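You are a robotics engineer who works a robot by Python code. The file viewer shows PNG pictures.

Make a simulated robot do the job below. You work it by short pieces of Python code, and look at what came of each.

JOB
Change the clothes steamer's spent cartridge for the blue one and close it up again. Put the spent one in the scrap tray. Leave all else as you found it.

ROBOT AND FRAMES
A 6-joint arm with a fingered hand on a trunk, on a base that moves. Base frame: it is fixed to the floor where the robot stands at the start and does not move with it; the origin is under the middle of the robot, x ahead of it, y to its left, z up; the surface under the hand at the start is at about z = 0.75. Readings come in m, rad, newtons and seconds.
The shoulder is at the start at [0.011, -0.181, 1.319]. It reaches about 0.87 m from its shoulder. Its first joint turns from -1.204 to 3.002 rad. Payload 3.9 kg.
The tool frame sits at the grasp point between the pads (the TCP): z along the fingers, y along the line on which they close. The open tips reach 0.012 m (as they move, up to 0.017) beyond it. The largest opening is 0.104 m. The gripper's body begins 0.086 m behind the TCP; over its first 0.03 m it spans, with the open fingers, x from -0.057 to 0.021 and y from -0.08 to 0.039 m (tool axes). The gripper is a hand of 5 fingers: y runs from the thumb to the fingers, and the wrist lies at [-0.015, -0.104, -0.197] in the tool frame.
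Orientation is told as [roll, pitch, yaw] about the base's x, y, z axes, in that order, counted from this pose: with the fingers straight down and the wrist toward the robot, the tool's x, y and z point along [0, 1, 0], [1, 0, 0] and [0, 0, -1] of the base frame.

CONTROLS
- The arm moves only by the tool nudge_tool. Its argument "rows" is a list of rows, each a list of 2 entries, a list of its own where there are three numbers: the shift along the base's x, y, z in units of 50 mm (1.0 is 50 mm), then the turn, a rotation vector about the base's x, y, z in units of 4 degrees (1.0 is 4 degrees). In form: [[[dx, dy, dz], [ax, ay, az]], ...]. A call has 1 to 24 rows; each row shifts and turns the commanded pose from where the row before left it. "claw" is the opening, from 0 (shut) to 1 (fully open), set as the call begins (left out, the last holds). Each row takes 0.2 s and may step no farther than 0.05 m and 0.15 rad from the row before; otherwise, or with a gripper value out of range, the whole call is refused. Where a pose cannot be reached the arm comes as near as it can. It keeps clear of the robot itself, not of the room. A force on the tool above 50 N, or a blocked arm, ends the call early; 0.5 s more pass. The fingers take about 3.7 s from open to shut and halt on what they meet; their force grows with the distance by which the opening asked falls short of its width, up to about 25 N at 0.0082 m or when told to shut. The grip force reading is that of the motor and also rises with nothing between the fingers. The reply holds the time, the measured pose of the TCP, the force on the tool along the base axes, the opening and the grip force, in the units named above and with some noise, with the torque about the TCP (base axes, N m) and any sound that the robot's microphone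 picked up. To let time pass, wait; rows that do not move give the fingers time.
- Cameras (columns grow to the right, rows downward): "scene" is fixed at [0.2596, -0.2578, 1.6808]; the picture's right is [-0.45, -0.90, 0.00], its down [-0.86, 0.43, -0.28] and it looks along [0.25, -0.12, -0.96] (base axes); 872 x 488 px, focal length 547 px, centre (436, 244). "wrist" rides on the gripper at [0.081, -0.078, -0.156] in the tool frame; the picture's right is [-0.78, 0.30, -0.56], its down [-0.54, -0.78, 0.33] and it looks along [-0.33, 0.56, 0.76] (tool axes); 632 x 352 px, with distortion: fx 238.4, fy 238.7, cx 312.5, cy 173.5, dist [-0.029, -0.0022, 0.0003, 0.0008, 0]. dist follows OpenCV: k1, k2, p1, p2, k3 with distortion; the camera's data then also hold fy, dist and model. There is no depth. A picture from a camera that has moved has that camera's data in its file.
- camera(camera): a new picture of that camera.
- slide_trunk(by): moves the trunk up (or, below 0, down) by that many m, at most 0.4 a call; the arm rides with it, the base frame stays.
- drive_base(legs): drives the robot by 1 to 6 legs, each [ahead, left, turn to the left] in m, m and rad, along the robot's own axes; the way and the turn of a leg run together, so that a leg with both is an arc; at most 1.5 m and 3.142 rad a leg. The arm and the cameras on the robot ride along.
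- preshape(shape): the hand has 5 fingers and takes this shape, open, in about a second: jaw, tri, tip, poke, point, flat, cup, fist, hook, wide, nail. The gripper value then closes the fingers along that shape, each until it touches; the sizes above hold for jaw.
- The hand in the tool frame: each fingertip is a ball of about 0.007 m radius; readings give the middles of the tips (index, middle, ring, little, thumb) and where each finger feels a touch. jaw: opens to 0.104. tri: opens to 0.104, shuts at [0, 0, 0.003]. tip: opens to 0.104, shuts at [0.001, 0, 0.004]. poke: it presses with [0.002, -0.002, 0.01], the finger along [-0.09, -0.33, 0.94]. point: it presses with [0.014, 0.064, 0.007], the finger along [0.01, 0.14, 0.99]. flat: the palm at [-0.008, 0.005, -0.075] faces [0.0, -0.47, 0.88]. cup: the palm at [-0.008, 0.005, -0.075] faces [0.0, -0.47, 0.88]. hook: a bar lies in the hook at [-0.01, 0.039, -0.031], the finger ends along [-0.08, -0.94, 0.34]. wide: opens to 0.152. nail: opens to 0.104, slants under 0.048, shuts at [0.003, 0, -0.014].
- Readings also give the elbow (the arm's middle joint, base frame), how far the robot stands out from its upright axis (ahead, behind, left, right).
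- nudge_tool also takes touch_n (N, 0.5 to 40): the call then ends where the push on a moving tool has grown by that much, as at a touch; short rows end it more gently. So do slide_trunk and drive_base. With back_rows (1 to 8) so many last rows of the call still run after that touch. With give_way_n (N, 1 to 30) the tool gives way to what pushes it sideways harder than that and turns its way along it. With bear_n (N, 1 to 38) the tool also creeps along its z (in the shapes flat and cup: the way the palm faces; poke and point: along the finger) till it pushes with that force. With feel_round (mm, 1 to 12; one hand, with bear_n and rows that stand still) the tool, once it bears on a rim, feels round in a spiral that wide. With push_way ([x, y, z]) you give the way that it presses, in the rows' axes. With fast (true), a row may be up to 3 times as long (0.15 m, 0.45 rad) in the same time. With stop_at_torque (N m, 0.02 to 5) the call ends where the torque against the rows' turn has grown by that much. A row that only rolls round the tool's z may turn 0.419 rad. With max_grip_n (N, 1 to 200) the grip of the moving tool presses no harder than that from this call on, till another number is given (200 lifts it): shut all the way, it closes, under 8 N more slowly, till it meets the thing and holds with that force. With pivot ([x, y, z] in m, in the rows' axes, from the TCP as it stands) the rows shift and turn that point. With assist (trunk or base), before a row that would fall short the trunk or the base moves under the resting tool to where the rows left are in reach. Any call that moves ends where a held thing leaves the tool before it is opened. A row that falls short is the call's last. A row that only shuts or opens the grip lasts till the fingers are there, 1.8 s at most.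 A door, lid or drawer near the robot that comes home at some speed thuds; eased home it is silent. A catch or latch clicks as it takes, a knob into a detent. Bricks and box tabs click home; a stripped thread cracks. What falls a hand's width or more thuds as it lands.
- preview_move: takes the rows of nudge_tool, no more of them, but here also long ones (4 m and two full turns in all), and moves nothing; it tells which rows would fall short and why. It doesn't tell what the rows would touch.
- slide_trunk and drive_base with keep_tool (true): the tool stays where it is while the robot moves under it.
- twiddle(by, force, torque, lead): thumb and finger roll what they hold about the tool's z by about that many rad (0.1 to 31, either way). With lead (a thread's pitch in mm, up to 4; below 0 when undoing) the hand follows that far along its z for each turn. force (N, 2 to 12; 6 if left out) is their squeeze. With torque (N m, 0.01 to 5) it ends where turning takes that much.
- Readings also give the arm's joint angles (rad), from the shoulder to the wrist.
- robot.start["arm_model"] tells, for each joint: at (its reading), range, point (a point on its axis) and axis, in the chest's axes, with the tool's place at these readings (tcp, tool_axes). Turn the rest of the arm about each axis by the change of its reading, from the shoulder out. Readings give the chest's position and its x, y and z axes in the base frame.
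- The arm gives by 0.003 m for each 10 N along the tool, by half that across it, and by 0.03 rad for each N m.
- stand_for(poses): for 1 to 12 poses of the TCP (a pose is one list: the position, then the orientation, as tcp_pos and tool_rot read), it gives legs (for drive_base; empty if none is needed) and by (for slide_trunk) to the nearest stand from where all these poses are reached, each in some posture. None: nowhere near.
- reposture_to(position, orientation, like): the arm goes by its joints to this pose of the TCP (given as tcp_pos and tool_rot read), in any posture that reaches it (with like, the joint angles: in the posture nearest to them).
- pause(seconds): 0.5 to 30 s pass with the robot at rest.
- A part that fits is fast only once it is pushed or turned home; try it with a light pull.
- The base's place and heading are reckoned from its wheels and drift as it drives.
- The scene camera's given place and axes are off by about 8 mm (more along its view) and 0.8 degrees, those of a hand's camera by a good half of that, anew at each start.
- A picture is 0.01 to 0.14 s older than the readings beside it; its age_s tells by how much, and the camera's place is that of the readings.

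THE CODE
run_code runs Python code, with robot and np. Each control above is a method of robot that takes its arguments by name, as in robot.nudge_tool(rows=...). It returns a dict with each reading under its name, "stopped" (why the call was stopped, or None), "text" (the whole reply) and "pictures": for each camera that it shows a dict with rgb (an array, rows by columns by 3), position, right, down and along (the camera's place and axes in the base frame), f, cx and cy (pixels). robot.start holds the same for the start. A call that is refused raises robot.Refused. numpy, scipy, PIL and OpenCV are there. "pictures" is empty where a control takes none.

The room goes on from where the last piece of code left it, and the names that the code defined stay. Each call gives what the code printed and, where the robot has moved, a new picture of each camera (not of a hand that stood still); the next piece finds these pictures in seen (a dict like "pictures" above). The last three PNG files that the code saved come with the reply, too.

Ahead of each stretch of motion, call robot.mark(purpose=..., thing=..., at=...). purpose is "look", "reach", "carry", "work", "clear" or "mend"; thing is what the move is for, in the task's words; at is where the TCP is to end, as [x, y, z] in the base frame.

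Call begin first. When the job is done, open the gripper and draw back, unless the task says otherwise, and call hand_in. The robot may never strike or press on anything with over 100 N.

Request:
begin()

```text
The code runs in /workdir/runs/start0.
time_s: 0.0
tcp_pos: [0.376, -0.6659, 0.9745]
tool_rot: [0.001, 0.0, 0.001]
force: [0.2, -0.5, -0.4]
moment: [0.01, -0.01, 0.0]
finger_gap: 0.1036
finger_force: 0.1
shape: jaw
fingertips: [[0.0064, 0.058, 0.0035], [-0.0111, 0.0585, 0.0037], [-0.0282, 0.0591, -0.0002], [-0.0427, 0.0572, -0.0187], [0.0, -0.0588, 0.0018]]
joint angles: [-0.625, 1.745, 0.0, 1.243, 2.459, -0.473, -0.764]
elbow: [0.0681, -0.5106, 1.3489]
trunk travel left (down, up): [-0.421, 0.036]
robot x, y, heading: [-0.0015, 0.0009, 0.004]
stands out: [0.453, 0.284, 0.284, 0.729]
chest position: [-0.0289, -0.0062, 1.318]
chest axes: [[1.0, 0.0, -0.0044], [0.0, 1.0, 0.0048], [0.0044, -0.0048, 1.0]]
at 0 s; pictures: scene, wrist
```

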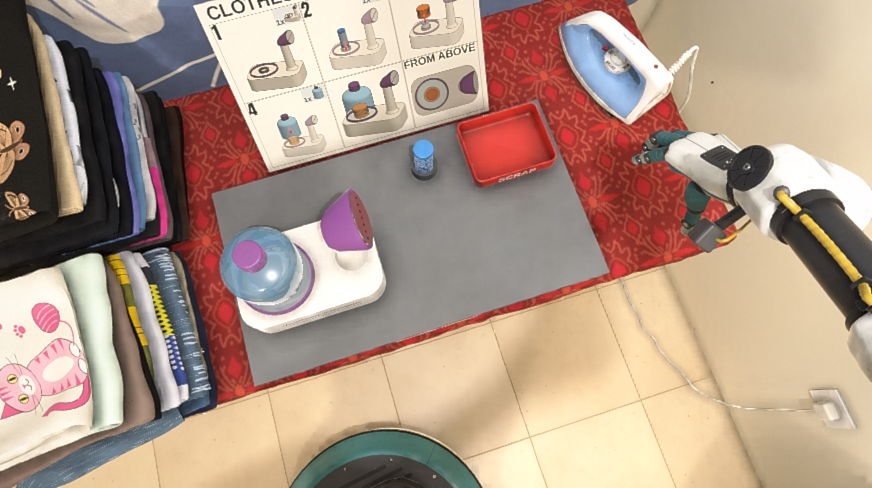

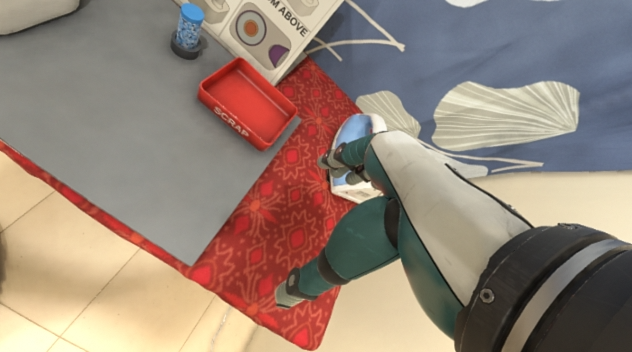

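```python
from PIL import Image
import cv2
print(robot.start.keys())
p=robot.start['pictures']
for k,v in p.items():
    print(k,{a:b for a,b in v.items() if a!='rgb'})
print(robot.start['arm_model'])
def crop(pic,box,s,name):
    im=Image.fromarray(pic['rgb'] if isinstance(pic,dict) else pic).crop(box)
    im=im.resize((int(im.width*s),int(im.height*s)),Image.LANCZOS); im.save(name)
crop(p['scene'],(180,0,510,180),4,'a.png')
crop(p['scene'],(200,170,410,350),5,'b.png')
crop(p['scene'],(390,90,580,210),5,'c.png')
```

```text
dict_keys(['stopped', 'text', 'time_s', 'tcp_pos', 'tool_rot', 'force', 'moment', 'finger_gap', 'finger_force', 'shape', 'fingertips', 'joint angles', 'elbow', 'trunk travel left (down, up)', 'robot x, y, heading', 'stands out', 'chest position', 'chest axes', 'pictures', 'arm_model'])
scene {'position': array([ 0.2596, -0.2578,  1.6808]), 'right': array([-0.4453, -0.8954,  0.    ]), 'down': array([-0.8607,  0.428 , -0.2757]), 'along': array([ 0.2469, -0.1228, -0.9612]), 'f': 546.6, 'cx': 436.0, 'cy': 244.0, 'age_s': 0.047}
wrist {'position': array([ 0.2993, -0.5854,  1.1286]), 'right': array([ 0.2966, -0.7774,  0.5546]), 'down': array([-0.7764, -0.5344, -0.3341]), 'along': array([ 0.5561, -0.3315, -0.7621]), 'f': 238.4, 'cx': 312.5, 'cy': 173.5, 'fy': 238.7, 'dist': array([-0.029 , -0.0022,  0.0003,  0.0008,  0.    ]), 'model': 'radial', 'age_s': 0.032}
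{'at': [-0.625, 1.74481, 0.0, 1.24337, 2.45847, -0.47281, -0.76498], 'range': [[-1.15192, 2.96706], [-0.40143, 2.56563], [0.0, 0.0], [0.03491, 2.51327], [-2.86234, 2.86234], [-2.00713, 2.00713], [-3.00197, 3.00197]], 'point': [[0.0398, -0.1053, 0.0016], [0.0398, -0.175, 0.0019], [0.0499, -0.2727, 0.0163], [0.0976, -0.5008, 0.0325], [0.1703, -0.5595, -0.007], [0.3012, -0.6701, -0.1371], [0.3345, -0.6704, -0.1808]], 'axis': [[0.0, -1.0, 0.0048], [-0.811, 0.0028, 0.585], [0.0, 0.0, 0.0], [0.5762, 0.1769, 0.798], [0.8005, -0.3192, -0.5072], [-0.551, -0.7249, -0.4134], [0.6053, -0.0062, -0.796]], 'slides': [False, False, False, False, False, False, False], 'tcp': [0.4065, -0.6566, -0.334], 'tool_axes': [[-0.0004, 1.0, -0.0081], [1.0, 0.0004, 0.0043], [0.0043, -0.0081, -1.0]]}
at 0 s; pictures: a.png, b.png, c.png
```

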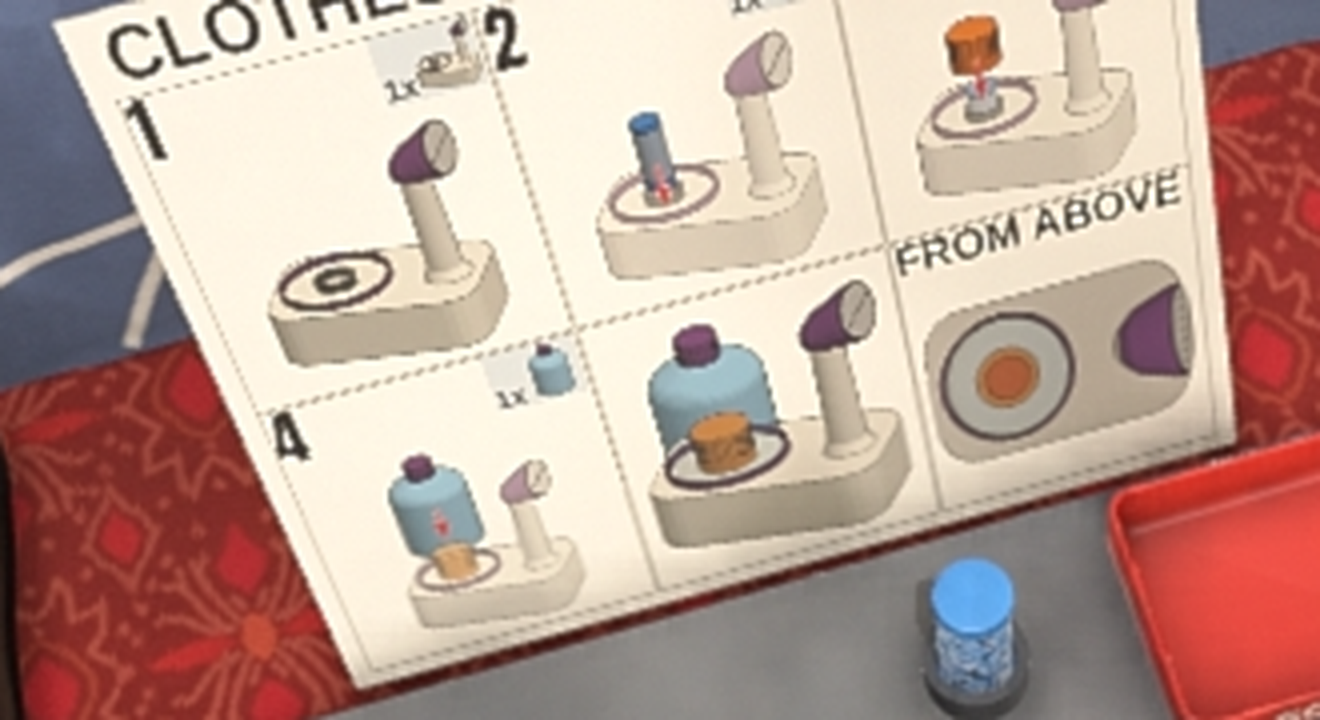

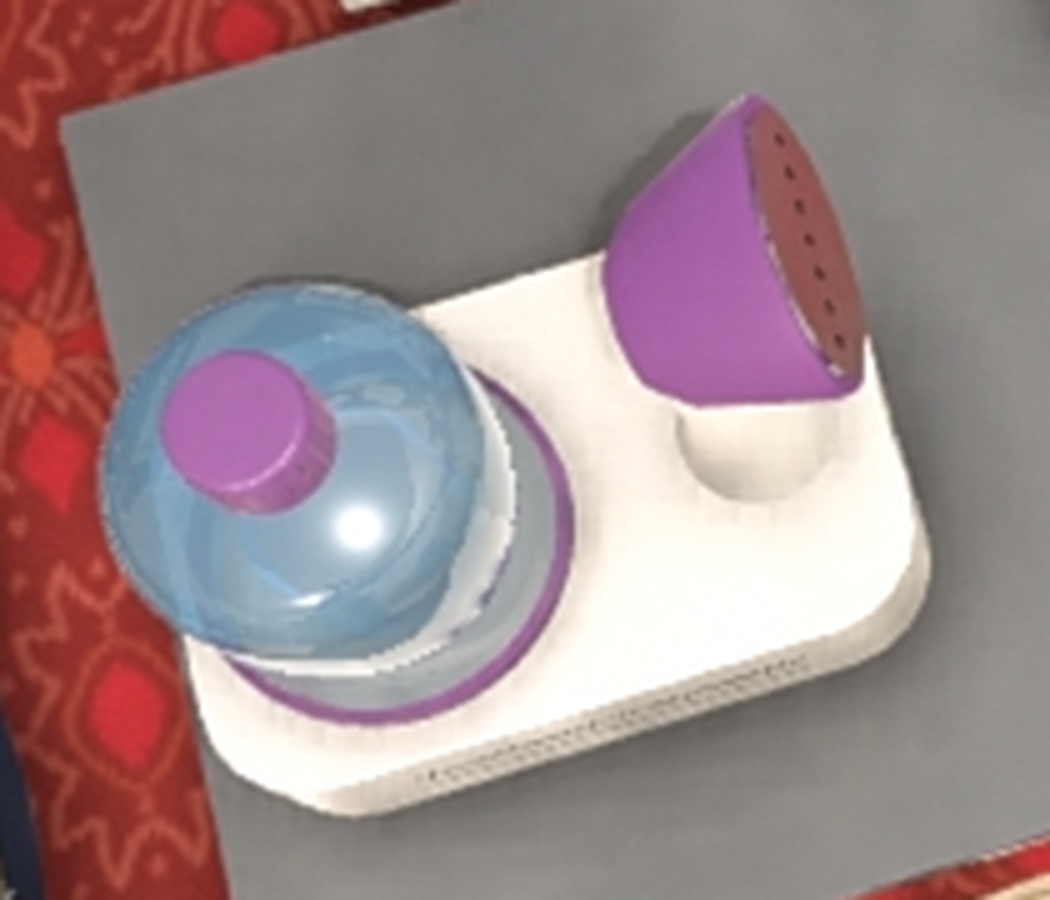

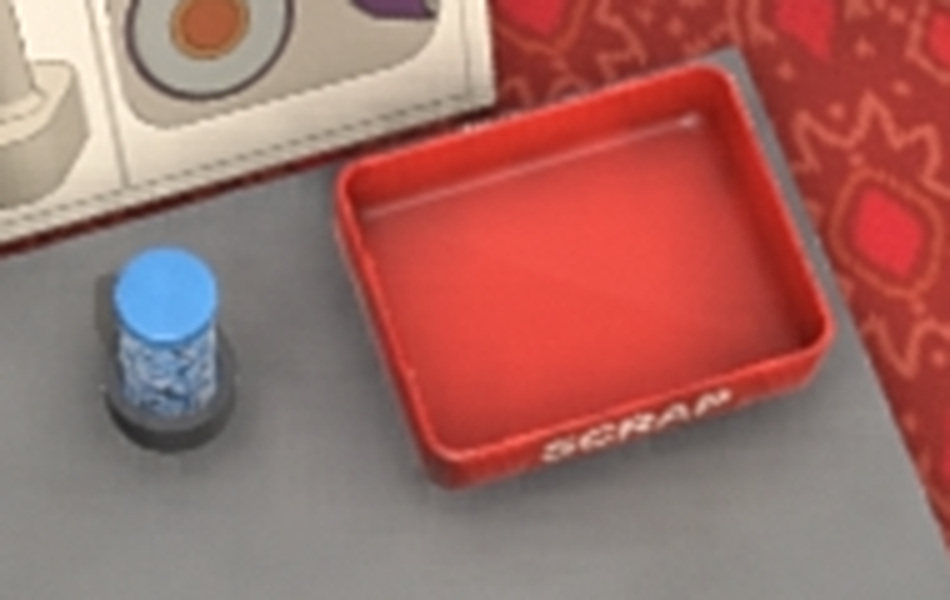

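```python
from scipy.spatial.transform import Rotation as Rot
def ray(pic,u,v):
    if 'dist' in pic and pic.get('dist') is not None:
        K=np.array([[pic['f'],0,pic['cx']],[0,pic['fy'],pic['cy']],[0,0,1]])
        x,y=cv2.undistortPoints(np.array([[[u,v]]],float),K,np.array(pic['dist'],float))[0,0]
    else:
        x=(u-pic['cx'])/pic['f']; y=(v-pic['cy'])/pic['f']
    d=x*np.array(pic['right'])+y*np.array(pic['down'])+np.array(pic['along'])
    return np.array(pic['position']),d/np.linalg.norm(d)
def atz(pic,u,v,z):
    o,d=ray(pic,u,v); return o+d*(z-o[2])/d[2]
def proj(pic,P):
    P=np.atleast_2d(P)-np.array(pic['position'])
    c=np.stack([P@pic['right'],P@pic['down'],P@pic['along']],1)
    if pic.get('dist') is not None:
        K=np.array([[pic['f'],0,pic['cx']],[0,pic['fy'],pic['cy']],[0,0,1]])
        return cv2.projectPoints(c,np.zeros(3),np.zeros(3),K,np.array(pic['dist'],float))[0][:,0]
    return np.stack([c[:,0]/c[:,2]*pic['f']+pic['cx'],c[:,1]/c[:,2]*pic['f']+pic['cy']],1)
def tri(*obs):
    A=np.zeros((3,3));b=np.zeros(3);rs=[]
    for pic,u,v in obs:
        o,d=ray(pic,u,v);M=np.eye(3)-np.outer(d,d);A+=M;b+=M@o;rs.append((o,M))
    P=np.linalg.solve(A,b)
    return P,[float(np.linalg.norm(M@(P-o))) for o,M in rs]
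np.set_printoptions(precision=4,suppress=True)
S0=p['scene'];W0=p['wrist']
print('cart top',tri((S0,423,149),(W0,192,11)))
print('mat corner near right',tri((S0,608,273),(W0,191,266)))
print('mat corner far right',tri((S0,537,99.5),(W0,301,118)))
for n,(u,v) in dict(matNL=(254,385),matFL=(212,194),matNR=(608,273),matFR=(537,99.5),cartbase=(424,170),tray1=(481,187),tray2=(553,166),cardL=(270,172),cardR=(489,111),stNL=(268,333),stNR=(380,298)).items():
    print(n,atz(S0,u,v,0.75))
for z in (0.8,0.85,0.9,0.95,1.0):
    print(z,'ring',atz(S0,275,274,z),'knob',atz(S0,247,254,z),'head',atz(S0,347,220,z),'neck',atz(S0,351,255,z))
crop(W0,(130,0,380,170),5,'a.png')
ims=[robot.camera(camera='scene')['pictures']['scene']['rgb'].astype(float) for i in range(8)]
Sav=np.mean(ims,0).astype(np.uint8)
crop(Sav,(380,0,490,110),9,'b.png')
crop(Sav,(300,0,420,150),7,'c.png')
```

```text
cart top (array([ 0.6399, -0.4229,  0.8319]), [0.0022263212757012035, 0.0022263212757011185])
mat corner near right (array([ 0.3261, -0.6326,  0.725 ]), [0.006689219499973554, 0.006689219499973607])
mat corner far right (array([ 0.6615, -0.6696,  0.7714]), [0.0009032128612072701, 0.0009032128612073521])
matNL [ 0.4157 -0.0002  0.75  ]
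matFL [ 0.7649 -0.0539  0.75  ]
matNR [ 0.3179 -0.622   0.75  ]
matFR [ 0.6705 -0.6784  0.75  ]
cartbase [ 0.6356 -0.4201  0.75  ]
tray1 [ 0.5591 -0.4985  0.75  ]
tray2 [ 0.5367 -0.637   0.75  ]
cardL [ 0.7583 -0.1645  0.75  ]
cardR [ 0.6897 -0.5844  0.75  ]
stNL [ 0.485  -0.0523  0.75  ]
stNR [ 0.455  -0.2472  0.75  ]
0.8 ring [ 0.5581 -0.1095  0.8   ] knob [ 0.6107 -0.0804  0.8   ] head [ 0.5911 -0.2539  0.8   ] neck [ 0.5319 -0.235   0.8   ]
0.85 ring [ 0.5411 -0.1179  0.85  ] knob [ 0.5907 -0.0904  0.85  ] head [ 0.5723 -0.2541  0.85  ] neck [ 0.5164 -0.2363  0.85  ]
0.9 ring [ 0.5242 -0.1263  0.9   ] knob [ 0.5708 -0.1005  0.9   ] head [ 0.5535 -0.2543  0.9   ] neck [ 0.5009 -0.2376  0.9   ]
0.95 ring [ 0.5072 -0.1347  0.95  ] knob [ 0.5509 -0.1106  0.95  ] head [ 0.5346 -0.2546  0.95  ] neck [ 0.4855 -0.2389  0.95  ]
1.0 ring [ 0.4903 -0.1431  1.    ] knob [ 0.531  -0.1207  1.    ] head [ 0.5158 -0.2548  1.    ] neck [ 0.47   -0.2402  1.    ]
at 0 s; pictures: a.png, b.png, c.png
```

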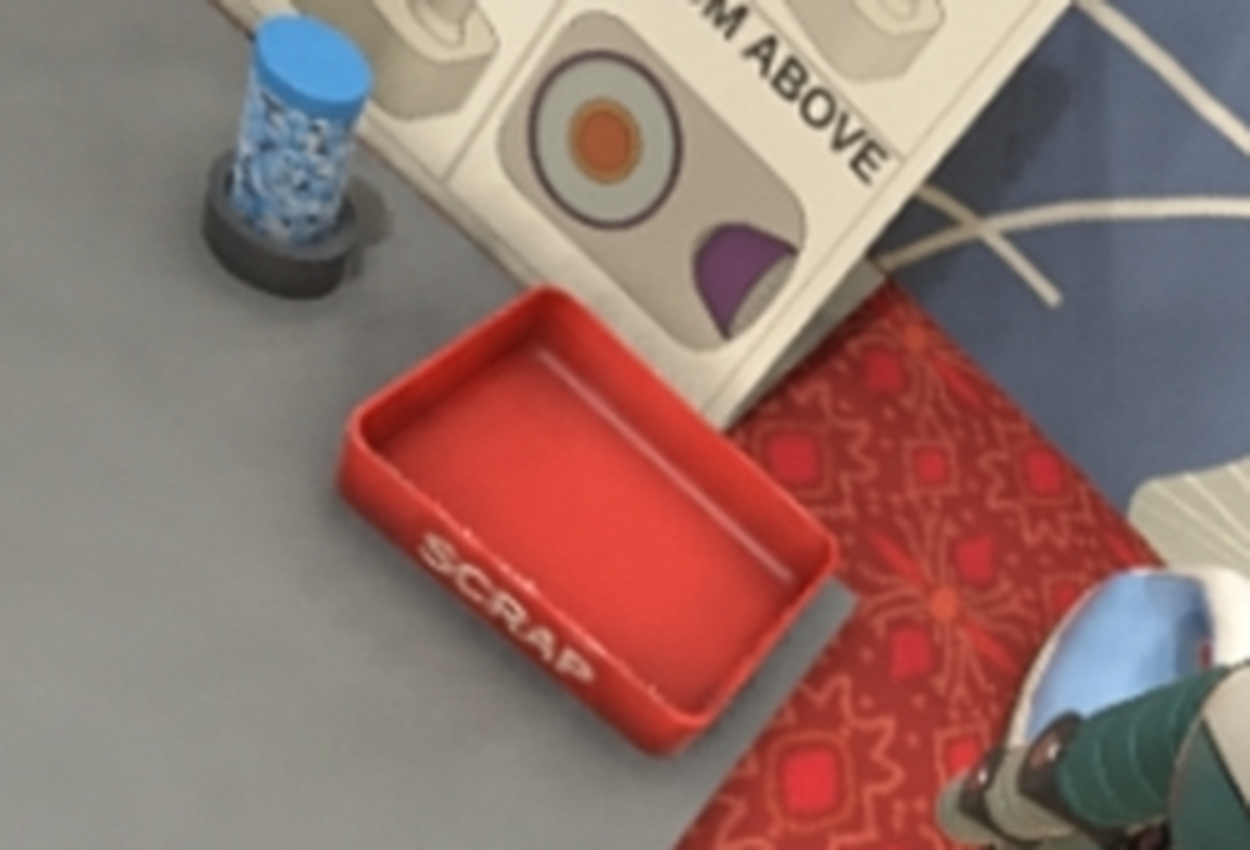

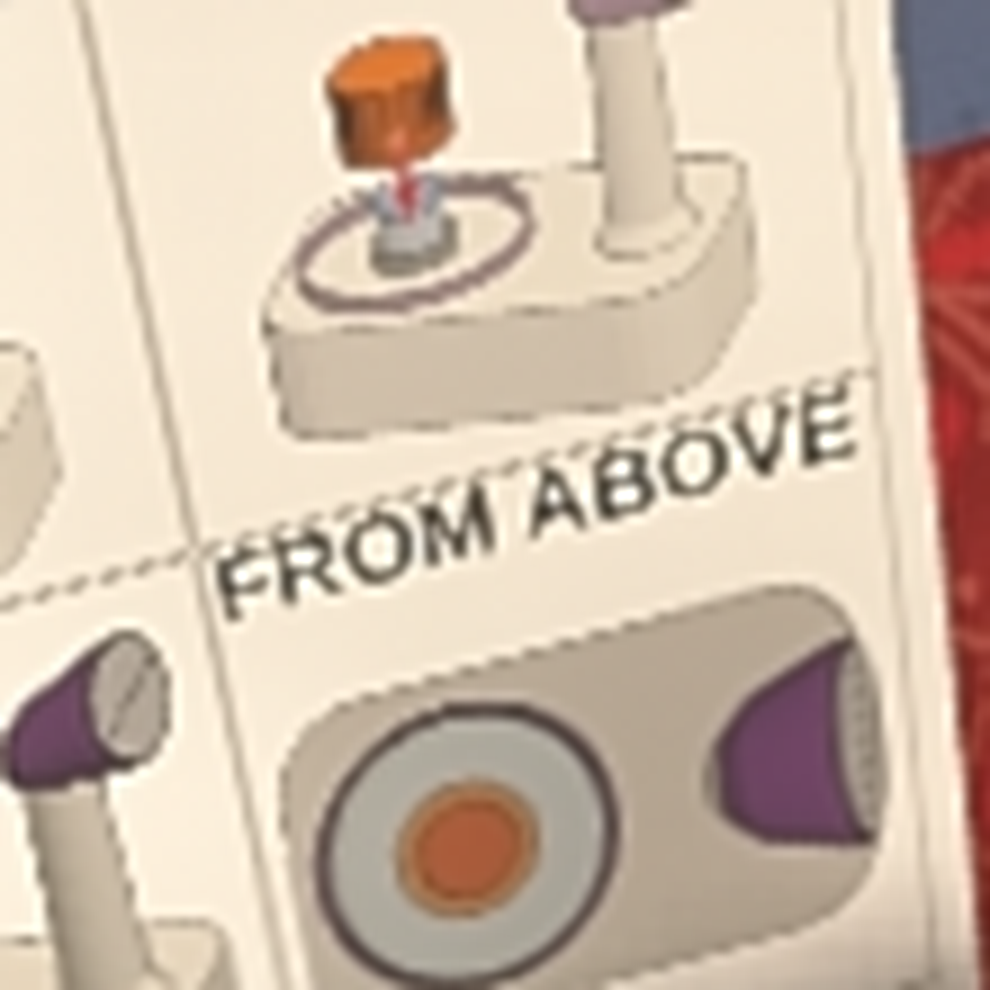

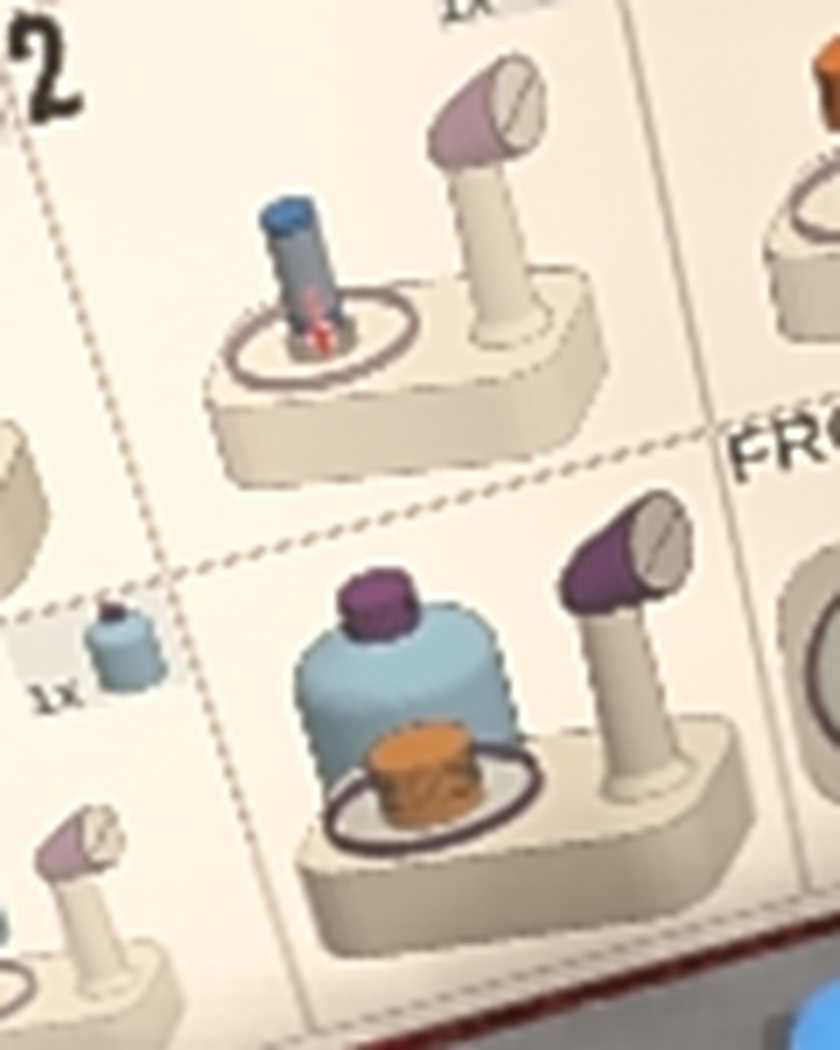

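```python
R0=np.array([[0,1,0],[1,0,0],[0,0,-1]],float).T
def Rof(rpy): return Rot.from_euler('xyz',rpy).as_matrix()@R0
last=robot.start
AM=robot.start['arm_model']
def fk(q,st=None):
    st=st or last
    C=np.array(st['chest axes']).T; c=np.array(st['chest position'])
    Rr=np.eye(3);t=np.zeros(3);pts=[]
    for i in range(7):
        a=np.array(AM['axis'][i]);pp=np.array(AM['point'][i])
        pts.append(C@(Rr@pp+t)+c)
        if np.linalg.norm(a)<.5: continue
        Ri=Rot.from_rotvec(a/np.linalg.norm(a)*(q[i]-AM['at'][i])).as_matrix()
        t=t+Rr@(pp-Ri@pp);Rr=Rr@Ri
    return C@(Rr@np.array(AM['tcp'])+t)+c, C@Rr@np.array(AM['tool_axes']).T, np.array(pts)
from scipy.optimize import least_squares
idx=[0,1,3,4,5,6]
def ik(P,rpy,q0=None):
    q0=np.array(q0 if q0 is not None else last['joint angles'],float)
    Rt=Rof(rpy);rg=np.array(AM['range'])[idx]
    def f(x):
        q=np.zeros(7);q[idx]=x;p_,R_,_=fk(q)
        return np.r_[p_-P,0.3*Rot.from_matrix(R_@Rt.T).as_rotvec()]
    s=least_squares(f,np.clip(q0[idx],rg[:,0]+1e-3,rg[:,1]-1e-3),bounds=(rg[:,0],rg[:,1]))
    q=np.zeros(7);q[idx]=s.x
    return q,np.linalg.norm(s.fun)
for name,P in dict(knobhi=(.553,-.11,1.03),knob=(.553,-.11,.935),cap=(.553,-.11,.83),tankdown=(.42,-.42,.885),blue=(.637,-.42,.82),tray=(.6,-.57,.82)).items():
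    for yaw in (-.4,0,.4,.8):
        q,e=ik(np.array(P),[0,0,yaw]);pts=fk(q)[2]
        print(name,yaw,q.round(2),round(e,4),'elbow',pts[3].round(2))
d=(np.array([.553,-.11,1.03])-last['tcp_pos'])/.05
print(robot.preview_move(rows=[[list(d),[0,0,0]],[[0,0,-4],[0,0,0]],[[0,0,4],[0,0,0]],[[1.68,-6.2,0],[0,0,0]],[[0,0,-4.2],[0,0,0]]])['text'])
```

```text
knobhi -0.4 [-0.71  2.57  0.    2.17  2.86  0.46  0.05] 0.2332 elbow [ 0.22 -0.36  1.51]
knobhi 0 [-0.82  2.57  0.    2.03 -0.28 -0.39  2.86] 0.121 elbow [ 0.24 -0.36  1.49]
knobhi 0.4 [-0.81  2.57  0.    2.   -0.63 -0.36  2.89] 0.1192 elbow [ 0.23 -0.36  1.49]
knobhi 0.8 [-0.83  2.57  0.    1.91  1.02  0.4   0.88] 0.127 elbow [ 0.24 -0.36  1.48]
knob -0.4 [-0.93  2.57  0.    2.11  2.72  0.58  0.15] 0.2467 elbow [ 0.25 -0.36  1.46]
knob 0 [-0.98  2.57  0.    2.02  2.25  0.53  0.25] 0.2135 elbow [ 0.26 -0.36  1.45]
knob 0.4 [-1.02  2.57  0.    1.88  1.58  0.45  0.61] 0.1805 elbow [ 0.26 -0.36  1.44]
knob 0.8 [-1.05  2.57  0.    1.84  1.3   0.52  0.54] 0.1553 elbow [ 0.27 -0.36  1.43]
cap -0.4 [-1.15  2.57  0.    1.99  2.55  0.65  0.29] 0.2725 elbow [ 0.28 -0.36  1.4 ]
cap 0 [-1.15  2.57  0.    1.96  2.24  0.62  0.23] 0.2423 elbow [ 0.28 -0.36  1.4 ]
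cap 0.4 [-1.15  2.57  0.    1.9   1.87  0.57  0.26] 0.216 elbow [ 0.28 -0.36  1.4 ]
cap 0.8 [-1.15  2.57  0.    1.85  1.5   0.55  0.28] 0.1969 elbow [ 0.28 -0.36  1.4 ]
tankdown -0.4 [-1.15  2.33  0.    1.81  2.86  0.5  -0.22] 0.0536 elbow [ 0.23 -0.42  1.38]
tankdown 0 [-1.15  2.38  0.    1.82  2.76  0.44 -0.4 ] 0.0027 elbow [ 0.24 -0.41  1.39]
tankdown 0.4 [-1.15  2.23  0.    1.78  1.99  0.32 -0.14] 0.0007 elbow [ 0.21 -0.44  1.37]
tankdown 0.8 [-1.15  2.06  0.    1.65  0.8   0.37  0.54] 0.0187 elbow [ 0.17 -0.47  1.35]
blue -0.4 [-1.15  2.57  0.    1.52  2.86  0.24  0.04] 0.1713 elbow [ 0.28 -0.36  1.4 ]
blue 0 [-1.15  2.57  0.    1.55  2.36  0.24  0.2 ] 0.1595 elbow [ 0.28 -0.36  1.4 ]
blue 0.4 [-1.15  2.54  0.    1.57  1.94  0.27  0.24] 0.1615 elbow [ 0.27 -0.37  1.4 ]
blue 0.8 [-1.15  2.47  0.    1.58  1.46  0.32  0.3 ] 0.1754 elbow [ 0.26 -0.39  1.4 ]
tray -0.4 [-1.15  2.39  0.    1.39  2.86  0.15 -0.14] 0.1627 elbow [ 0.24 -0.41  1.39]
tray 0 [-1.15  2.31  0.    1.44  2.06  0.18  0.25] 0.1605 elbow [ 0.23 -0.43  1.38]
tray 0.4 [-1.15  2.23  0.    1.47  1.54  0.25  0.35] 0.1715 elbow [ 0.21 -0.44  1.37]
tray 0.8 [-1.15  2.16  0.    1.43  1.01  0.35  0.47] 0.1934 elbow [ 0.19 -0.46  1.37]
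would fall short: row 1, 2, 3, 4, 5 (row 1: the arm can't take that pose from this posture; short by 0.582 m and 0.0 rad; the last pose is in reach with the trunk moved by -0.1 m; with assist the robot looks for a place from which the rows are in reach)
fingertips at the last pose, as now bent (base frame): [[0.693, -0.411, 0.821], [0.694, -0.428, 0.82], [0.694, -0.445, 0.824], [0.692, -0.46, 0.843], [0.576, -0.417, 0.822]]
at 0 s; pictures: scene, wrist
```

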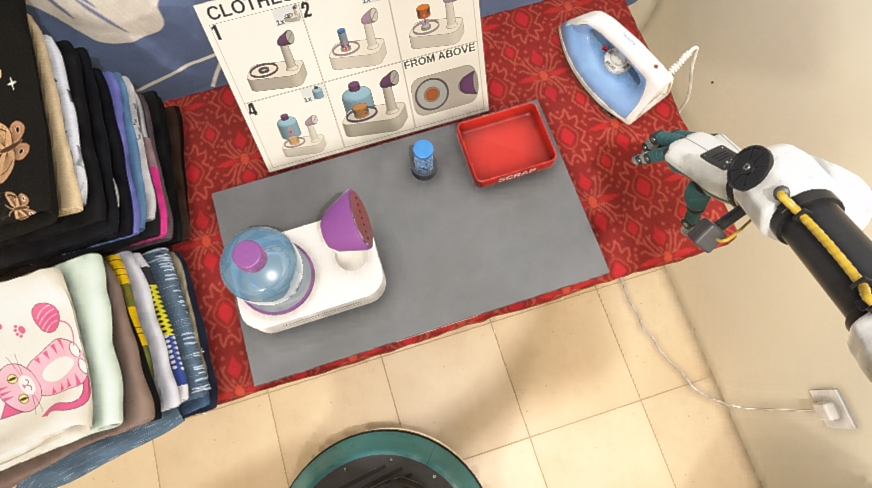

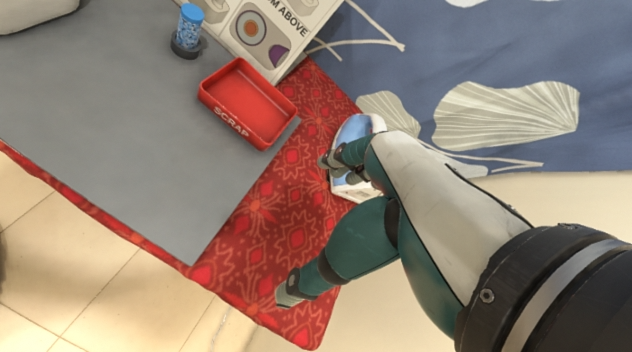

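```python
rng=np.random.default_rng(0)
RG=np.array(AM['range'])
def allik(P,rpy,n=25):
    out=[]
    for i in range(n):
        q0=rng.uniform(RG[:,0],RG[:,1])
        q,e=ik(np.array(P),rpy,q0)
        if e<1e-3 and not any(np.abs(q-o).max()<.05 for o in out): out.append(q)
    return out
poses=dict(start=last['tcp_pos'],knobhi=(.553,-.11,1.03),knob=(.553,-.11,.935),cap=(.553,-.11,.83),tankdown=(.42,-.42,.885),capdown=(.52,-.38,.785),blue=(.637,-.42,.82),tray=(.6,-.57,.82))
import time
t=time.time()
for name,P in poses.items():
    for yaw in (0,.5):
        for q in allik(P,[0,0,yaw],12):
            print(name,yaw,q.round(2),'elbow',fk(q)[2][3].round(2))
print(time.time()-t)
r=robot.stand_for(poses=[list(P)+[0,0,0] for n,P in poses.items() if n!='start']);print(r['text'])
```

```text
start 0 [-0.09  1.28  0.    0.84 -1.18  0.88  2.15] elbow [ 0.03 -0.5   1.22]
start 0 [-0.34  1.52  0.    1.28  1.94 -0.63 -0.51] elbow [ 0.03 -0.51  1.29]
start 0.5 [ 0.69  1.1   0.    0.21 -1.7   1.41  1.42] elbow [ 0.13 -0.48  1.22]
start 0.5 [ 0.44  1.14  0.    0.83  1.56 -1.38 -1.2 ] elbow [ 0.1  -0.48  1.21]
knobhi 0 [ 0.53 -0.37  0.    1.7  -0.37 -1.57 -0.05] elbow [ 0.19 -0.06  1.07]
knobhi 0.5 [ 0.58 -0.22  0.    1.72  0.08 -1.71 -0.4 ] elbow [ 0.21 -0.11  1.06]
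knobhi 0.5 [ 0.58  0.15  0.    1.61 -2.7   1.6   2.75] elbow [ 0.22 -0.23  1.06]
knob 0 [ 0.4  -0.33  0.    1.57 -0.33 -1.32 -0.  ] elbow [ 0.16 -0.07  1.04]
knob 0.5 [ 0.45 -0.19  0.    1.6   0.1  -1.46 -0.45] elbow [ 0.18 -0.12  1.04]
knob 0.5 [ 0.45  0.13  0.    1.48 -2.71  1.36  2.65] elbow [ 0.18 -0.22  1.04]
cap 0 [ 0.33 -0.27  0.    1.32 -0.31 -1.01  0.08] elbow [ 0.14 -0.09  1.03]
cap 0.5 [ 0.39  0.11  0.    1.21 -2.68  1.06  2.51] elbow [ 0.16 -0.22  1.03]
cap 0.5 [ 0.38 -0.16  0.    1.35  0.15 -1.15 -0.51] elbow [ 0.16 -0.13  1.03]
tankdown 0 [-0.16  0.78  0.    1.86  0.63 -0.98  0.24] elbow [ 0.   -0.41  1.08]
tankdown 0.5 [-0.08  0.9   0.    1.74  1.16 -1.   -0.45] elbow [ 0.02 -0.44  1.11]
tankdown 0.5 [-0.02  0.94  0.    1.31 -1.67  0.94  2.22] elbow [ 0.04 -0.45  1.12]
capdown 0 [ 0.3   0.54  0.    0.99 -2.35  0.75  2.71] elbow [ 0.12 -0.35  1.06]
capdown 0 [ 0.28  0.34  0.    1.25  0.41 -0.89 -0.14] elbow [ 0.12 -0.29  1.03]
capdown 0.5 [ 0.4   0.43  0.    1.08  0.86 -1.04 -0.83] elbow [ 0.15 -0.32  1.05]
4.164055109024048
legs: [[-0.075, -0.225, 0.0], [0.0, 0.0, 0.262]]
by: -0.2
at 0 s; pictures: scene, wrist
```

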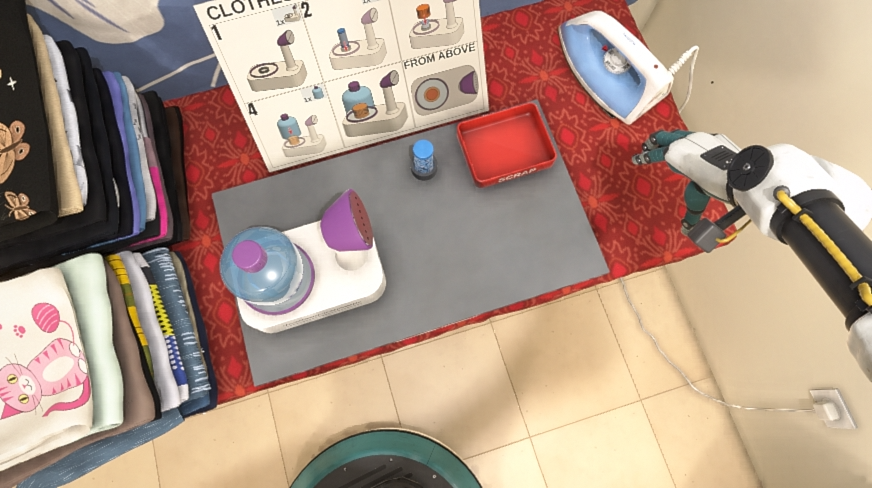

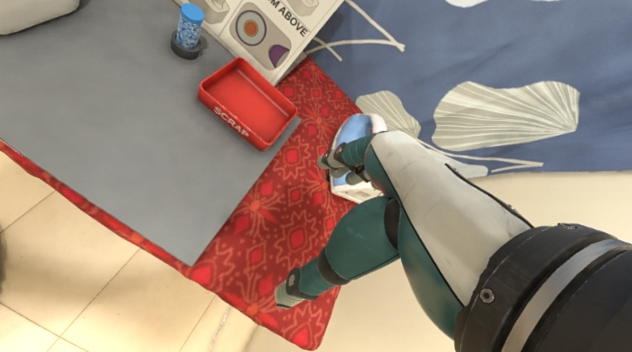

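```python
import copy
def jac(q):
    p0,R_0,_=fk(q);J=[]
    for i in idx:
        d=q.copy();d[i]+=1e-5;p1,R1,_=fk(d)
        J.append(np.r_[(p1-p0),0.3*Rot.from_matrix(R1@R_0.T).as_rotvec()]/1e-5)
    return np.array(J).T
poses['tray']=(.59,-.55,.83);poses['bluehi']=(.637,-.42,.92)
st0=robot.start
for dx,dz in ((0,-.1),(0,-.15),(0.05,-.08),(0.05,-.12)):
    last={k:copy.deepcopy(st0[k]) for k in ('chest axes','chest position','joint angles')}
    last['chest position']=np.array(last['chest position'])+[dx,0,dz]
    print('== dx,dz',dx,dz)
    for name,P in poses.items():
        if name=='start':continue
        for yaw in (-.6,-.3,0,.3,.6):
            q,e=ik(np.array(P),[0,0,yaw],[.4,.1,0,1.4,0,-1.2,0])
            if e<1e-3:
                J=jac(q);print(name,yaw,q.round(2),'elb',fk(q)[2][3].round(2),'smin %.3f'%(np.linalg.svd(J)[1][-1]*np.sign(np.linalg.det(J))))
last=st0
```

```text
.34  0.95] smin -0.116
capdown 0.6 [ 0.38  0.54  0.    1.39  0.92 -1.29 -0.71] elb [ 0.14 -0.35  0.97] smin -0.100
blue -0.6 [ 0.76  0.25  0.    0.87 -0.12 -1.06  0.51] elb [ 0.25 -0.26  1.01] smin -0.080
blue -0.3 [ 0.75  0.31  0.    0.92  0.14 -1.04  0.13] elb [ 0.25 -0.28  1.01] smin -0.080
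blue 0 [ 0.79  0.36  0.    0.87  0.41 -1.06 -0.26] elb [ 0.25 -0.3   1.02] smin -0.067
blue 0.3 [ 0.92  0.4   0.    0.66  0.64 -1.09 -0.7 ] elb [ 0.27 -0.31  1.06] smin -0.038
tray -0.6 [ 0.75  0.49  0.    0.82  0.16 -1.01  0.32] elb [ 0.23 -0.34  1.03] smin -0.065
tray -0.3 [ 0.78  0.55  0.    0.79  0.44 -1.   -0.09] elb [ 0.23 -0.35  1.04] smin -0.055
tray 0 [ 0.93  0.58  0.    0.56  0.68 -1.01 -0.58] elb [ 0.25 -0.36  1.08] smin -0.026
bluehi -0.6 [ 0.83  0.27  0.    1.09 -0.09 -1.34  0.45] elb [ 0.26 -0.27  1.02] smin -0.098
bluehi -0.3 [ 0.81  0.34  0.    1.13  0.16 -1.32  0.14] elb [ 0.26 -0.29  1.02] smin -0.097
bluehi 0 [ 0.84  0.4   0.    1.09  0.41 -1.32 -0.18] elb [ 0.26 -0.31  1.04] smin -0.087
bluehi 0.3 [ 0.93  0.44  0.    0.96  0.61 -1.36 -0.54] elb [ 0.27 -0.32  1.06] smin -0.067
bluehi 0.6 [ 1.12  0.45  0.    0.62  0.72 -1.4  -0.96] elb [ 0.29 -0.32  1.12] smin -0.030
== dx,dz 0 -0.15
knobhi 0 [ 0.86 -0.38  0.    1.72 -0.4  -1.92 -0.06] elb [ 0.26 -0.06  0.99] smin -0.122
knobhi 0.3 [ 0.88 -0.29  0.    1.75 -0.11 -1.99 -0.22] elb [ 0.27 -0.09  0.99] smin -0.116
knob 0 [ 0.64 -0.39  0.    1.73 -0.39 -1.71 -0.06] elb [ 0.22 -0.06  0.94] smin -0.125
knob 0.3 [ 0.66 -0.29  0.    1.76 -0.11 -1.79 -0.26] elb [ 0.23 -0.09  0.94] smin -0.122
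knob 0.6 [ 0.69 -0.19  0.    1.75  0.17 -1.87 -0.43] elb [ 0.24 -0.12  0.94] smin -0.121
cap 0 [ 0.45 -0.36  0.    1.64 -0.35 -1.44 -0.03] elb [ 0.17 -0.07  0.9 ] smin -0.135
cap 0.3 [ 0.48 -0.27  0.    1.67 -0.08 -1.52 -0.28] elb [ 0.18 -0.09  0.9 ] smin -0.135
cap 0.6 [ 0.52 -0.17  0.    1.66  0.17 -1.61 -0.5 ] elb [ 0.2  -0.12  0.9 ] smin -0.136
tankdown -0.6 [ 0.04  0.84  0.    2.16  0.39 -1.62  0.93] elb [ 0.05 -0.43  0.95] smin -0.042
capdown -0.6 [ 0.33  0.28  0.    1.63 -0.08 -1.41  0.58] elb [ 0.14 -0.27  0.88] smin -0.131
capdown -0.3 [ 0.29  0.38  0.    1.68  0.18 -1.34  0.32] elb [ 0.13 -0.3   0.88] smin -0.125
capdown 0 [ 0.28  0.48  0.    1.67  0.46 -1.3   0.05] elb [ 0.12 -0.33  0.9 ] smin -0.119
capdown 0.3 [ 0.32  0.56  0.    1.62  0.74 -1.3  -0.27] elb [ 0.13 -0.36  0.91] smin -0.112
capdown 0.6 [ 0.4   0.59  0.    1.5   0.95 -1.38 -0.61] elb [ 0.14 -0.37  0.93] smin -0.102
blue -0.6 [ 0.78  0.26  0.    1.   -0.1  -1.21  0.48] elb [ 0.26 -0.27  0.96] smin -0.092
blue -0.3 [ 0.77  0.32  0.    1.05  0.15 -1.19  0.14] elb [ 0.25 -0.29  0.96] smin -0.092
blue 0 [ 0.8   0.38  0.    1.01  0.41 -1.2  -0.22] elb [ 0.25 -0.3   0.98] smin -0.080
blue 0.3 [ 0.9   0.42  0.    0.85  0.62 -1.24 -0.6 ] elb [ 0.26 -0.32  1.  ] smin -0.058
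tray -0.6 [ 0.76  0.52  0.    0.96  0.18 -1.16  0.32] elb [ 0.23 -0.35  0.98] smin -0.076
tray -0.3 [ 0.78  0.58  0.    0.94  0.44 -1.14 -0.04] elb [ 0.23 -0.36  0.99] smin -0.068
tray 0 [ 0.88  0.62  0.    0.79  0.67 -1.16 -0.46] elb [ 0.24 -0.37  1.02] smin -0.047
bluehi -0.6 [ 0.89  0.28  0.    1.14 -0.08 -1.45  0.42] elb [ 0.28 -0.27  0.99] smin -0.101
bluehi -0.3 [ 0.88  0.35  0.    1.18  0.16 -1.43  0.13] elb [ 0.27 -0.29  0.99] smin -0.099
bluehi 0 [ 0.91  0.41  0.    1.14  0.4  -1.43 -0.17] elb [ 0.27 -0.31  1.  ] smin -0.089
bluehi 0.3 [ 0.98  0.45  0.    1.01  0.6  -1.46 -0.5 ] elb [ 0.27 -0.33  1.03] smin -0.071
bluehi 0.6 [ 1.15  0.46  0.    0.72  0.71 -1.51 -0.89] elb [ 0.29 -0.33  1.07] smin -0.040
== dx,dz 0.05 -0.08
knobhi 0.3 [ 0.62 -0.36  0.    1.96 -0.2  -1.94 -0.32] elb [ 0.26 -0.06  1.  ] smin -0.099
knob 0.3 [ 0.41 -0.34  0.    1.91 -0.16 -1.69 -0.33] elb [ 0.21 -0.07  0.96] smin -0.111
knob 0.6 [ 0.45 -0.23  0.    1.9   0.13 -1.8  -0.5 ] elb [ 0.23 -0.11  0.96] smin -0.108
cap 0 [ 0.23 -0.38  0.    1.72 -0.36 -1.29 -0.06] elb [ 0.16 -0.06  0.95] smin -0.128
cap 0.3 [ 0.25 -0.29  0.    1.76 -0.09 -1.39 -0.33] elb [ 0.17 -0.09  0.94] smin -0.129
cap 0.6 [ 0.3  -0.19  0.    1.75  0.16 -1.5  -0.56] elb [ 0.18 -0.12  0.94] smin -0.130
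tankdown -0.6 [-0.36  1.    0.    2.21  0.31 -1.32  1.2 ] elb [ 0.03 -0.46  1.06] smin -0.027
capdown -0.6 [ 0.11  0.29  0.    1.67 -0.09 -1.25  0.65] elb [ 0.13 -0.28  0.93] smin -0.132
capdown -0.3 [ 0.08  0.39  0.    1.71  0.17 -1.16  0.38] elb [ 0.11 -0.31  0.94] smin -0.127
capdown 0 [ 0.07  0.5   0.    1.71  0.46 -1.11  0.07] elb [ 0.11 -0.34  0.95] smin -0.122
capdown 0.3 [ 0.1   0.58  0.    1.66  0.75 -1.11 -0.28] elb [ 0.12 -0.36  0.97] smin -0.117
capdown 0.6 [ 0.18  0.62  0.    1.56  1.   -1.2  -0.65] elb [ 0.14 -0.37  0.98] smin -0.106
blue -0.6 [ 0.55  0.28  0.    1.16 -0.07 -1.15  0.53] elb [ 0.25 -0.27  0.98] smin -0.110
blue -0.3 [ 0.53  0.35  0.    1.21  0.19 -1.11  0.19] elb [ 0.24 -0.3   0.98] smin -0.109
blue 0 [ 0.55  0.42  0.    1.18  0.47 -1.12 -0.17] elb [ 0.24 -0.32  1.  ] smin -0.098
blue 0.3 [ 0.63  0.47  0.    1.07  0.71 -1.17 -0.56] elb [ 0.26 -0.33  1.02] smin -0.079
blue 0.6 [ 0.78  0.48  0.    0.82  0.86 -1.27 -0.98] elb [ 0.29 -0.33  1.05] smin -0.050
tray -0.6 [ 0.5   0.57  0.    1.12  0.25 -1.07  0.41] elb [ 0.22 -0.36  1.01] smin -0.091
tray -0.3 [ 0.5   0.64  0.    1.11  0.53 -1.03  0.03] elb [ 0.21 -0.38  1.02] smin -0.082
tray 0 [ 0.57  0.68  0.    1.    0.8  -1.06 -0.4 ] elb [ 0.22 -0.39  1.04] smin -0.065
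tray 0.3 [ 0.76  0.68  0.    0.72  0.96 -1.16 -0.89] elb [ 0.26 -0.39  1.07] smin -0.036
bluehi -0.6 [ 0.63  0.32  0.    1.37 -0.02 -1.43  0.48] elb [ 0.27 -0.29  1.  ] smin -0.120
bluehi -0.3 [ 0.6   0.4   0.    1.41  0.23 -1.38  0.21] elb [ 0.26 -0.31  1.  ] smin -0.117
bluehi 0 [ 0.62  0.48  0.    1.38  0.49 -1.37 -0.09] elb [ 0.25 -0.33  1.02] smin -0.107
bluehi 0.3 [ 0.67  0.53  0.    1.29  0.72 -1.4  -0.42] elb [ 0.26 -0.35  1.03] smin -0.093
bluehi 0.6 [ 0.79  0.54  0.    1.11  0.87 -1.49 -0.78] elb [ 0.28 -0.35  1.06] smin -0.074
== dx,dz 0.05 -0.12
knob 0.3 [ 0.49 -0.36  0.    1.94 -0.18 -1.8  -0.33] elb [ 0.23 -0.07  0.94] smin -0.105
knob 0.6 [ 0.53 -0.23  0.    1.94  0.12 -1.9  -0.47] elb [ 0.25 -0.1   0.93] smin -0.101
cap 0.3 [ 0.3  -0.31  0.    1.83 -0.12 -1.51 -0.33] elb [ 0.18 -0.08  0.91] smin -0.122
cap 0.6 [ 0.35 -0.2   0.    1.82  0.15 -1.61 -0.54] elb [ 0.2  -0.11  0.9 ] smin -0.121
capdown -0.6 [ 0.14  0.32  0.    1.77 -0.05 -1.37  0.64] elb [ 0.13 -0.29  0.89] smin -0.122
capdown -0.3 [ 0.09  0.44  0.    1.81  0.21 -1.28  0.4 ] elb [ 0.12 -0.32  0.9 ] smin -0.114
capdown 0 [ 0.08  0.56  0.    1.81  0.49 -1.2   0.13] elb [ 0.11 -0.36  0.92] smin -0.108
capdown 0.3 [ 0.1   0.65  0.    1.76  0.79 -1.18 -0.19] elb [ 0.12 -0.38  0.94] smin -0.104
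capdown 0.6 [ 0.17  0.69  0.    1.66  1.03 -1.25 -0.56] elb [ 0.13 -0.39  0.95] smin -0.100
blue -0.6 [ 0.57  0.3   0.    1.26 -0.05 -1.27  0.51] elb [ 0.25 -0.28  0.95] smin -0.117
blue -0.3 [ 0.55  0.38  0.    1.3   0.21 -1.23  0.2 ] elb [ 0.25 -0.3   0.95] smin -0.115
blue 0 [ 0.56  0.45  0.    1.28  0.47 -1.22 -0.13] elb [ 0.24 -0.32  0.96] smin -0.104
blue 0.3 [ 0.63  0.49  0.    1.17  0.71 -1.27 -0.5 ] elb [ 0.26 -0.34  0.98] smin -0.087
blue 0.6 [ 0.76  0.51  0.    0.97  0.87 -1.36 -0.88] elb [ 0.28 -0.34  1.01] smin -0.064
tray -0.6 [ 0.51  0.61  0.    1.22  0.28 -1.18  0.42] elb [ 0.22 -0.37  0.98] smin -0.095
tray -0.3 [ 0.5   0.68  0.    1.21  0.55 -1.13  0.08] elb [ 0.21 -0.39  0.99] smin -0.086
tray 0 [ 0.56  0.72  0.    1.11  0.81 -1.15 -0.33] elb [ 0.22 -0.4   1.  ] smin -0.072
tray 0.3 [ 0.72  0.73  0.    0.89  0.97 -1.25 -0.78] elb [ 0.25 -0.4   1.03] smin -0.050
bluehi -0.6 [ 0.68  0.33  0.    1.41 -0.01 -1.52  0.46] elb [ 0.28 -0.29  0.97] smin -0.120
bluehi -0.3 [ 0.66  0.42  0.    1.45  0.24 -1.48  0.21] elb [ 0.27 -0.32  0.98] smin -0.115
bluehi 0 [ 0.67  0.5   0.    1.43  0.5  -1.46 -0.07] elb [ 0.26 -0.34  0.99] smin -0.106
bluehi 0.3 [ 0.72  0.55  0.    1.34  0.73 -1.49 -0.38] elb [ 0.27 -0.35  1.01] smin -0.094
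bluehi 0.6 [ 0.83  0.56  0.    1.16  0.88 -1.57 -0.73] elb [ 0.29 -0.36  1.03] smin -0.077
at 0 s; pictures: none, as the robot has not moved
```

```python
def setchest(dx=0,dy=0,dz=0):
    global last
    last={k:copy.deepcopy(st0[k]) for k in ('chest axes','chest position','joint angles')}
    last['chest position']=np.array(last['chest position'])+[dx,dy,dz]
def qual(P,rpy,q0=[.4,.1,0,1.4,0,-1.2,0]):
    q,e=ik(np.array(P),rpy,q0)
    if e>1e-3: return None
    J=jac(q);m=np.minimum(q-RG[:,0],RG[:,1]-q)[idx].min()
    return -np.linalg.svd(J)[1][-1]*np.sign(np.linalg.det(J)),m,q
setchest(dz=-.1)
ys=np.arange(-.05,-.61,-.05)
for z,yaw in ((1.01,.15),(.885,.15),(1.01,-.2),(.885,-.2),(.8,-.2)):
    print('z',z,'yaw',yaw,' '.join('%6.2f'%y for y in ys))
    for x in (.65,.6,.55,.5,.45,.4):
        s='%.2f           '%x
        for y in ys:
            a=qual((x,y,z),[0,0,yaw])
            s+=('   --  ' if a is None else '%3d/%-3d'%(a[0]*1000,min(99,a[1]*100)))
        print(s)
last=st0
```

```text
z 1.01 yaw 0.15  -0.05  -0.10  -0.15  -0.20  -0.25  -0.30  -0.35  -0.40  -0.45  -0.50  -0.55  -0.60
0.65           117/4  123/14 126/25 124/37 118/39 109/41  96/45  80/50  58/57  13/38    --     --  
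0.60              --  138/9  141/22 138/25 132/25 123/28 112/33 100/38  86/43  68/49  38/58    --  
0.55              --  120/2  118/15 113/12 108/14 104/19 100/26  94/34  86/40  77/45  64/48  39/53 
0.50              --     --   96/5   88/1   82/4   78/13  74/27  69/40  63/50  61/56  59/56  53/52 
0.45              --     --     --     --     --   52/16  42/32  19/41    --     --    0/86  32/77 
0.40              --     --     --     --     --   18/7     --     --     --     --     --     --  
z 0.885 yaw 0.15  -0.05  -0.10  -0.15  -0.20  -0.25  -0.30  -0.35  -0.40  -0.45  -0.50  -0.55  -0.60
0.65           110/6  116/16 119/26 118/37 113/48 103/58  90/68  71/76  43/66    --     --     --  
0.60           135/0  143/11 146/23 145/36 139/50 129/57 117/61 102/66  84/70  60/76   0/28    --  
0.55              --  133/5  132/20 130/36 128/46 124/50 119/56 109/62  97/67  82/71  62/74  19/51 
0.50              --     --  114/15 110/35 106/39 102/46  97/56  92/66  85/74  78/79  70/80  55/77 
0.45              --     --   96/9   90/31  84/36  78/39  70/45  60/53  51/64  47/78  49/96  52/93 
0.40              --     --   80/1   72/21  63/20  53/22  30/28    --     --     --     --     --  
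z 1.01 yaw -0.2  -0.05  -0.10  -0.15  -0.20  -0.25  -0.30  -0.35  -0.40  -0.45  -0.50  -0.55  -0.60
0.65              --  120/7  125/17 127/29 124/40 118/43 108/46  95/51  78/58  54/68    --     --  
0.60              --  136/0  143/13 145/26 140/27 132/29 122/32 111/37  99/44  84/51  64/60  26/52 
0.55              --     --  126/7  123/18 118/15 112/17 105/21  99/29  93/37  86/45  76/52  61/58 
0.50              --     --  106/0  102/8   94/5   85/6   78/14  72/27  66/40  62/51  60/58  58/60 
0.45              --     --     --   84/0     --     --   49/15  34/35    --     --     --     --  
0.40              --     --     --     --     --     --     --     --     --     --     --     --  
z 0.885 yaw -0.2  -0.05  -0.10  -0.15  -0.20  -0.25  -0.30  -0.35  -0.40  -0.45  -0.50  -0.55  -0.60
0.65           102/0  111/9  117/19 119/29 118/40 112/51 102/61  88/70  68/77  35/54    --     --  
0.60              --  134/3  140/15 142/27 141/40 137/53 128/62 116/66 101/72  82/79  55/79    --  
0.55              --     --  135/10 135/24 133/40 130/49 125/53 118/59 109/66  96/73  81/80  58/86 
0.50              --     --  119/3  118/21 114/40 109/42 103/49  97/58  91/68  85/77  78/83  69/87 
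0.45              --     --     --  100/16  94/35  86/38  77/43  68/49  57/58  48/70  46/84  51/99 
0.40              --     --     --   84/11  75/23  63/23  48/26  14/33    --     --     --     --  
z 0.8 yaw -0.2  -0.05  -0.10  -0.15  -0.20  -0.25  -0.30  -0.35  -0.40  -0.45  -0.50  -0.55  -0.60
0.65            81/4   91/12  98/21 101/30 100/40  94/50  83/59  65/67  33/50    --     --     --  
0.60              --  117/7  124/17 129/29 131/40 128/51 119/62 105/72  87/80  62/80   0/25    --  
0.55              --  127/1  133/13 137/26 139/40 140/54 137/67 127/78 111/88  92/94  69/94  29/56 
0.50              --     --  128/8  130/24 130/40 129/57 127/72 123/80 115/87 101/94  85/99  65/99 
0.45              --     --  118/2  119/20 117/40 113/57 108/60 103/66  96/75  88/87  80/99  70/99 
0.40              --     --     --  105/16 101/40  94/41  86/44  76/51  64/60  53/71  49/84  52/94
at 0 s; pictures: none, as the robot has not moved
```

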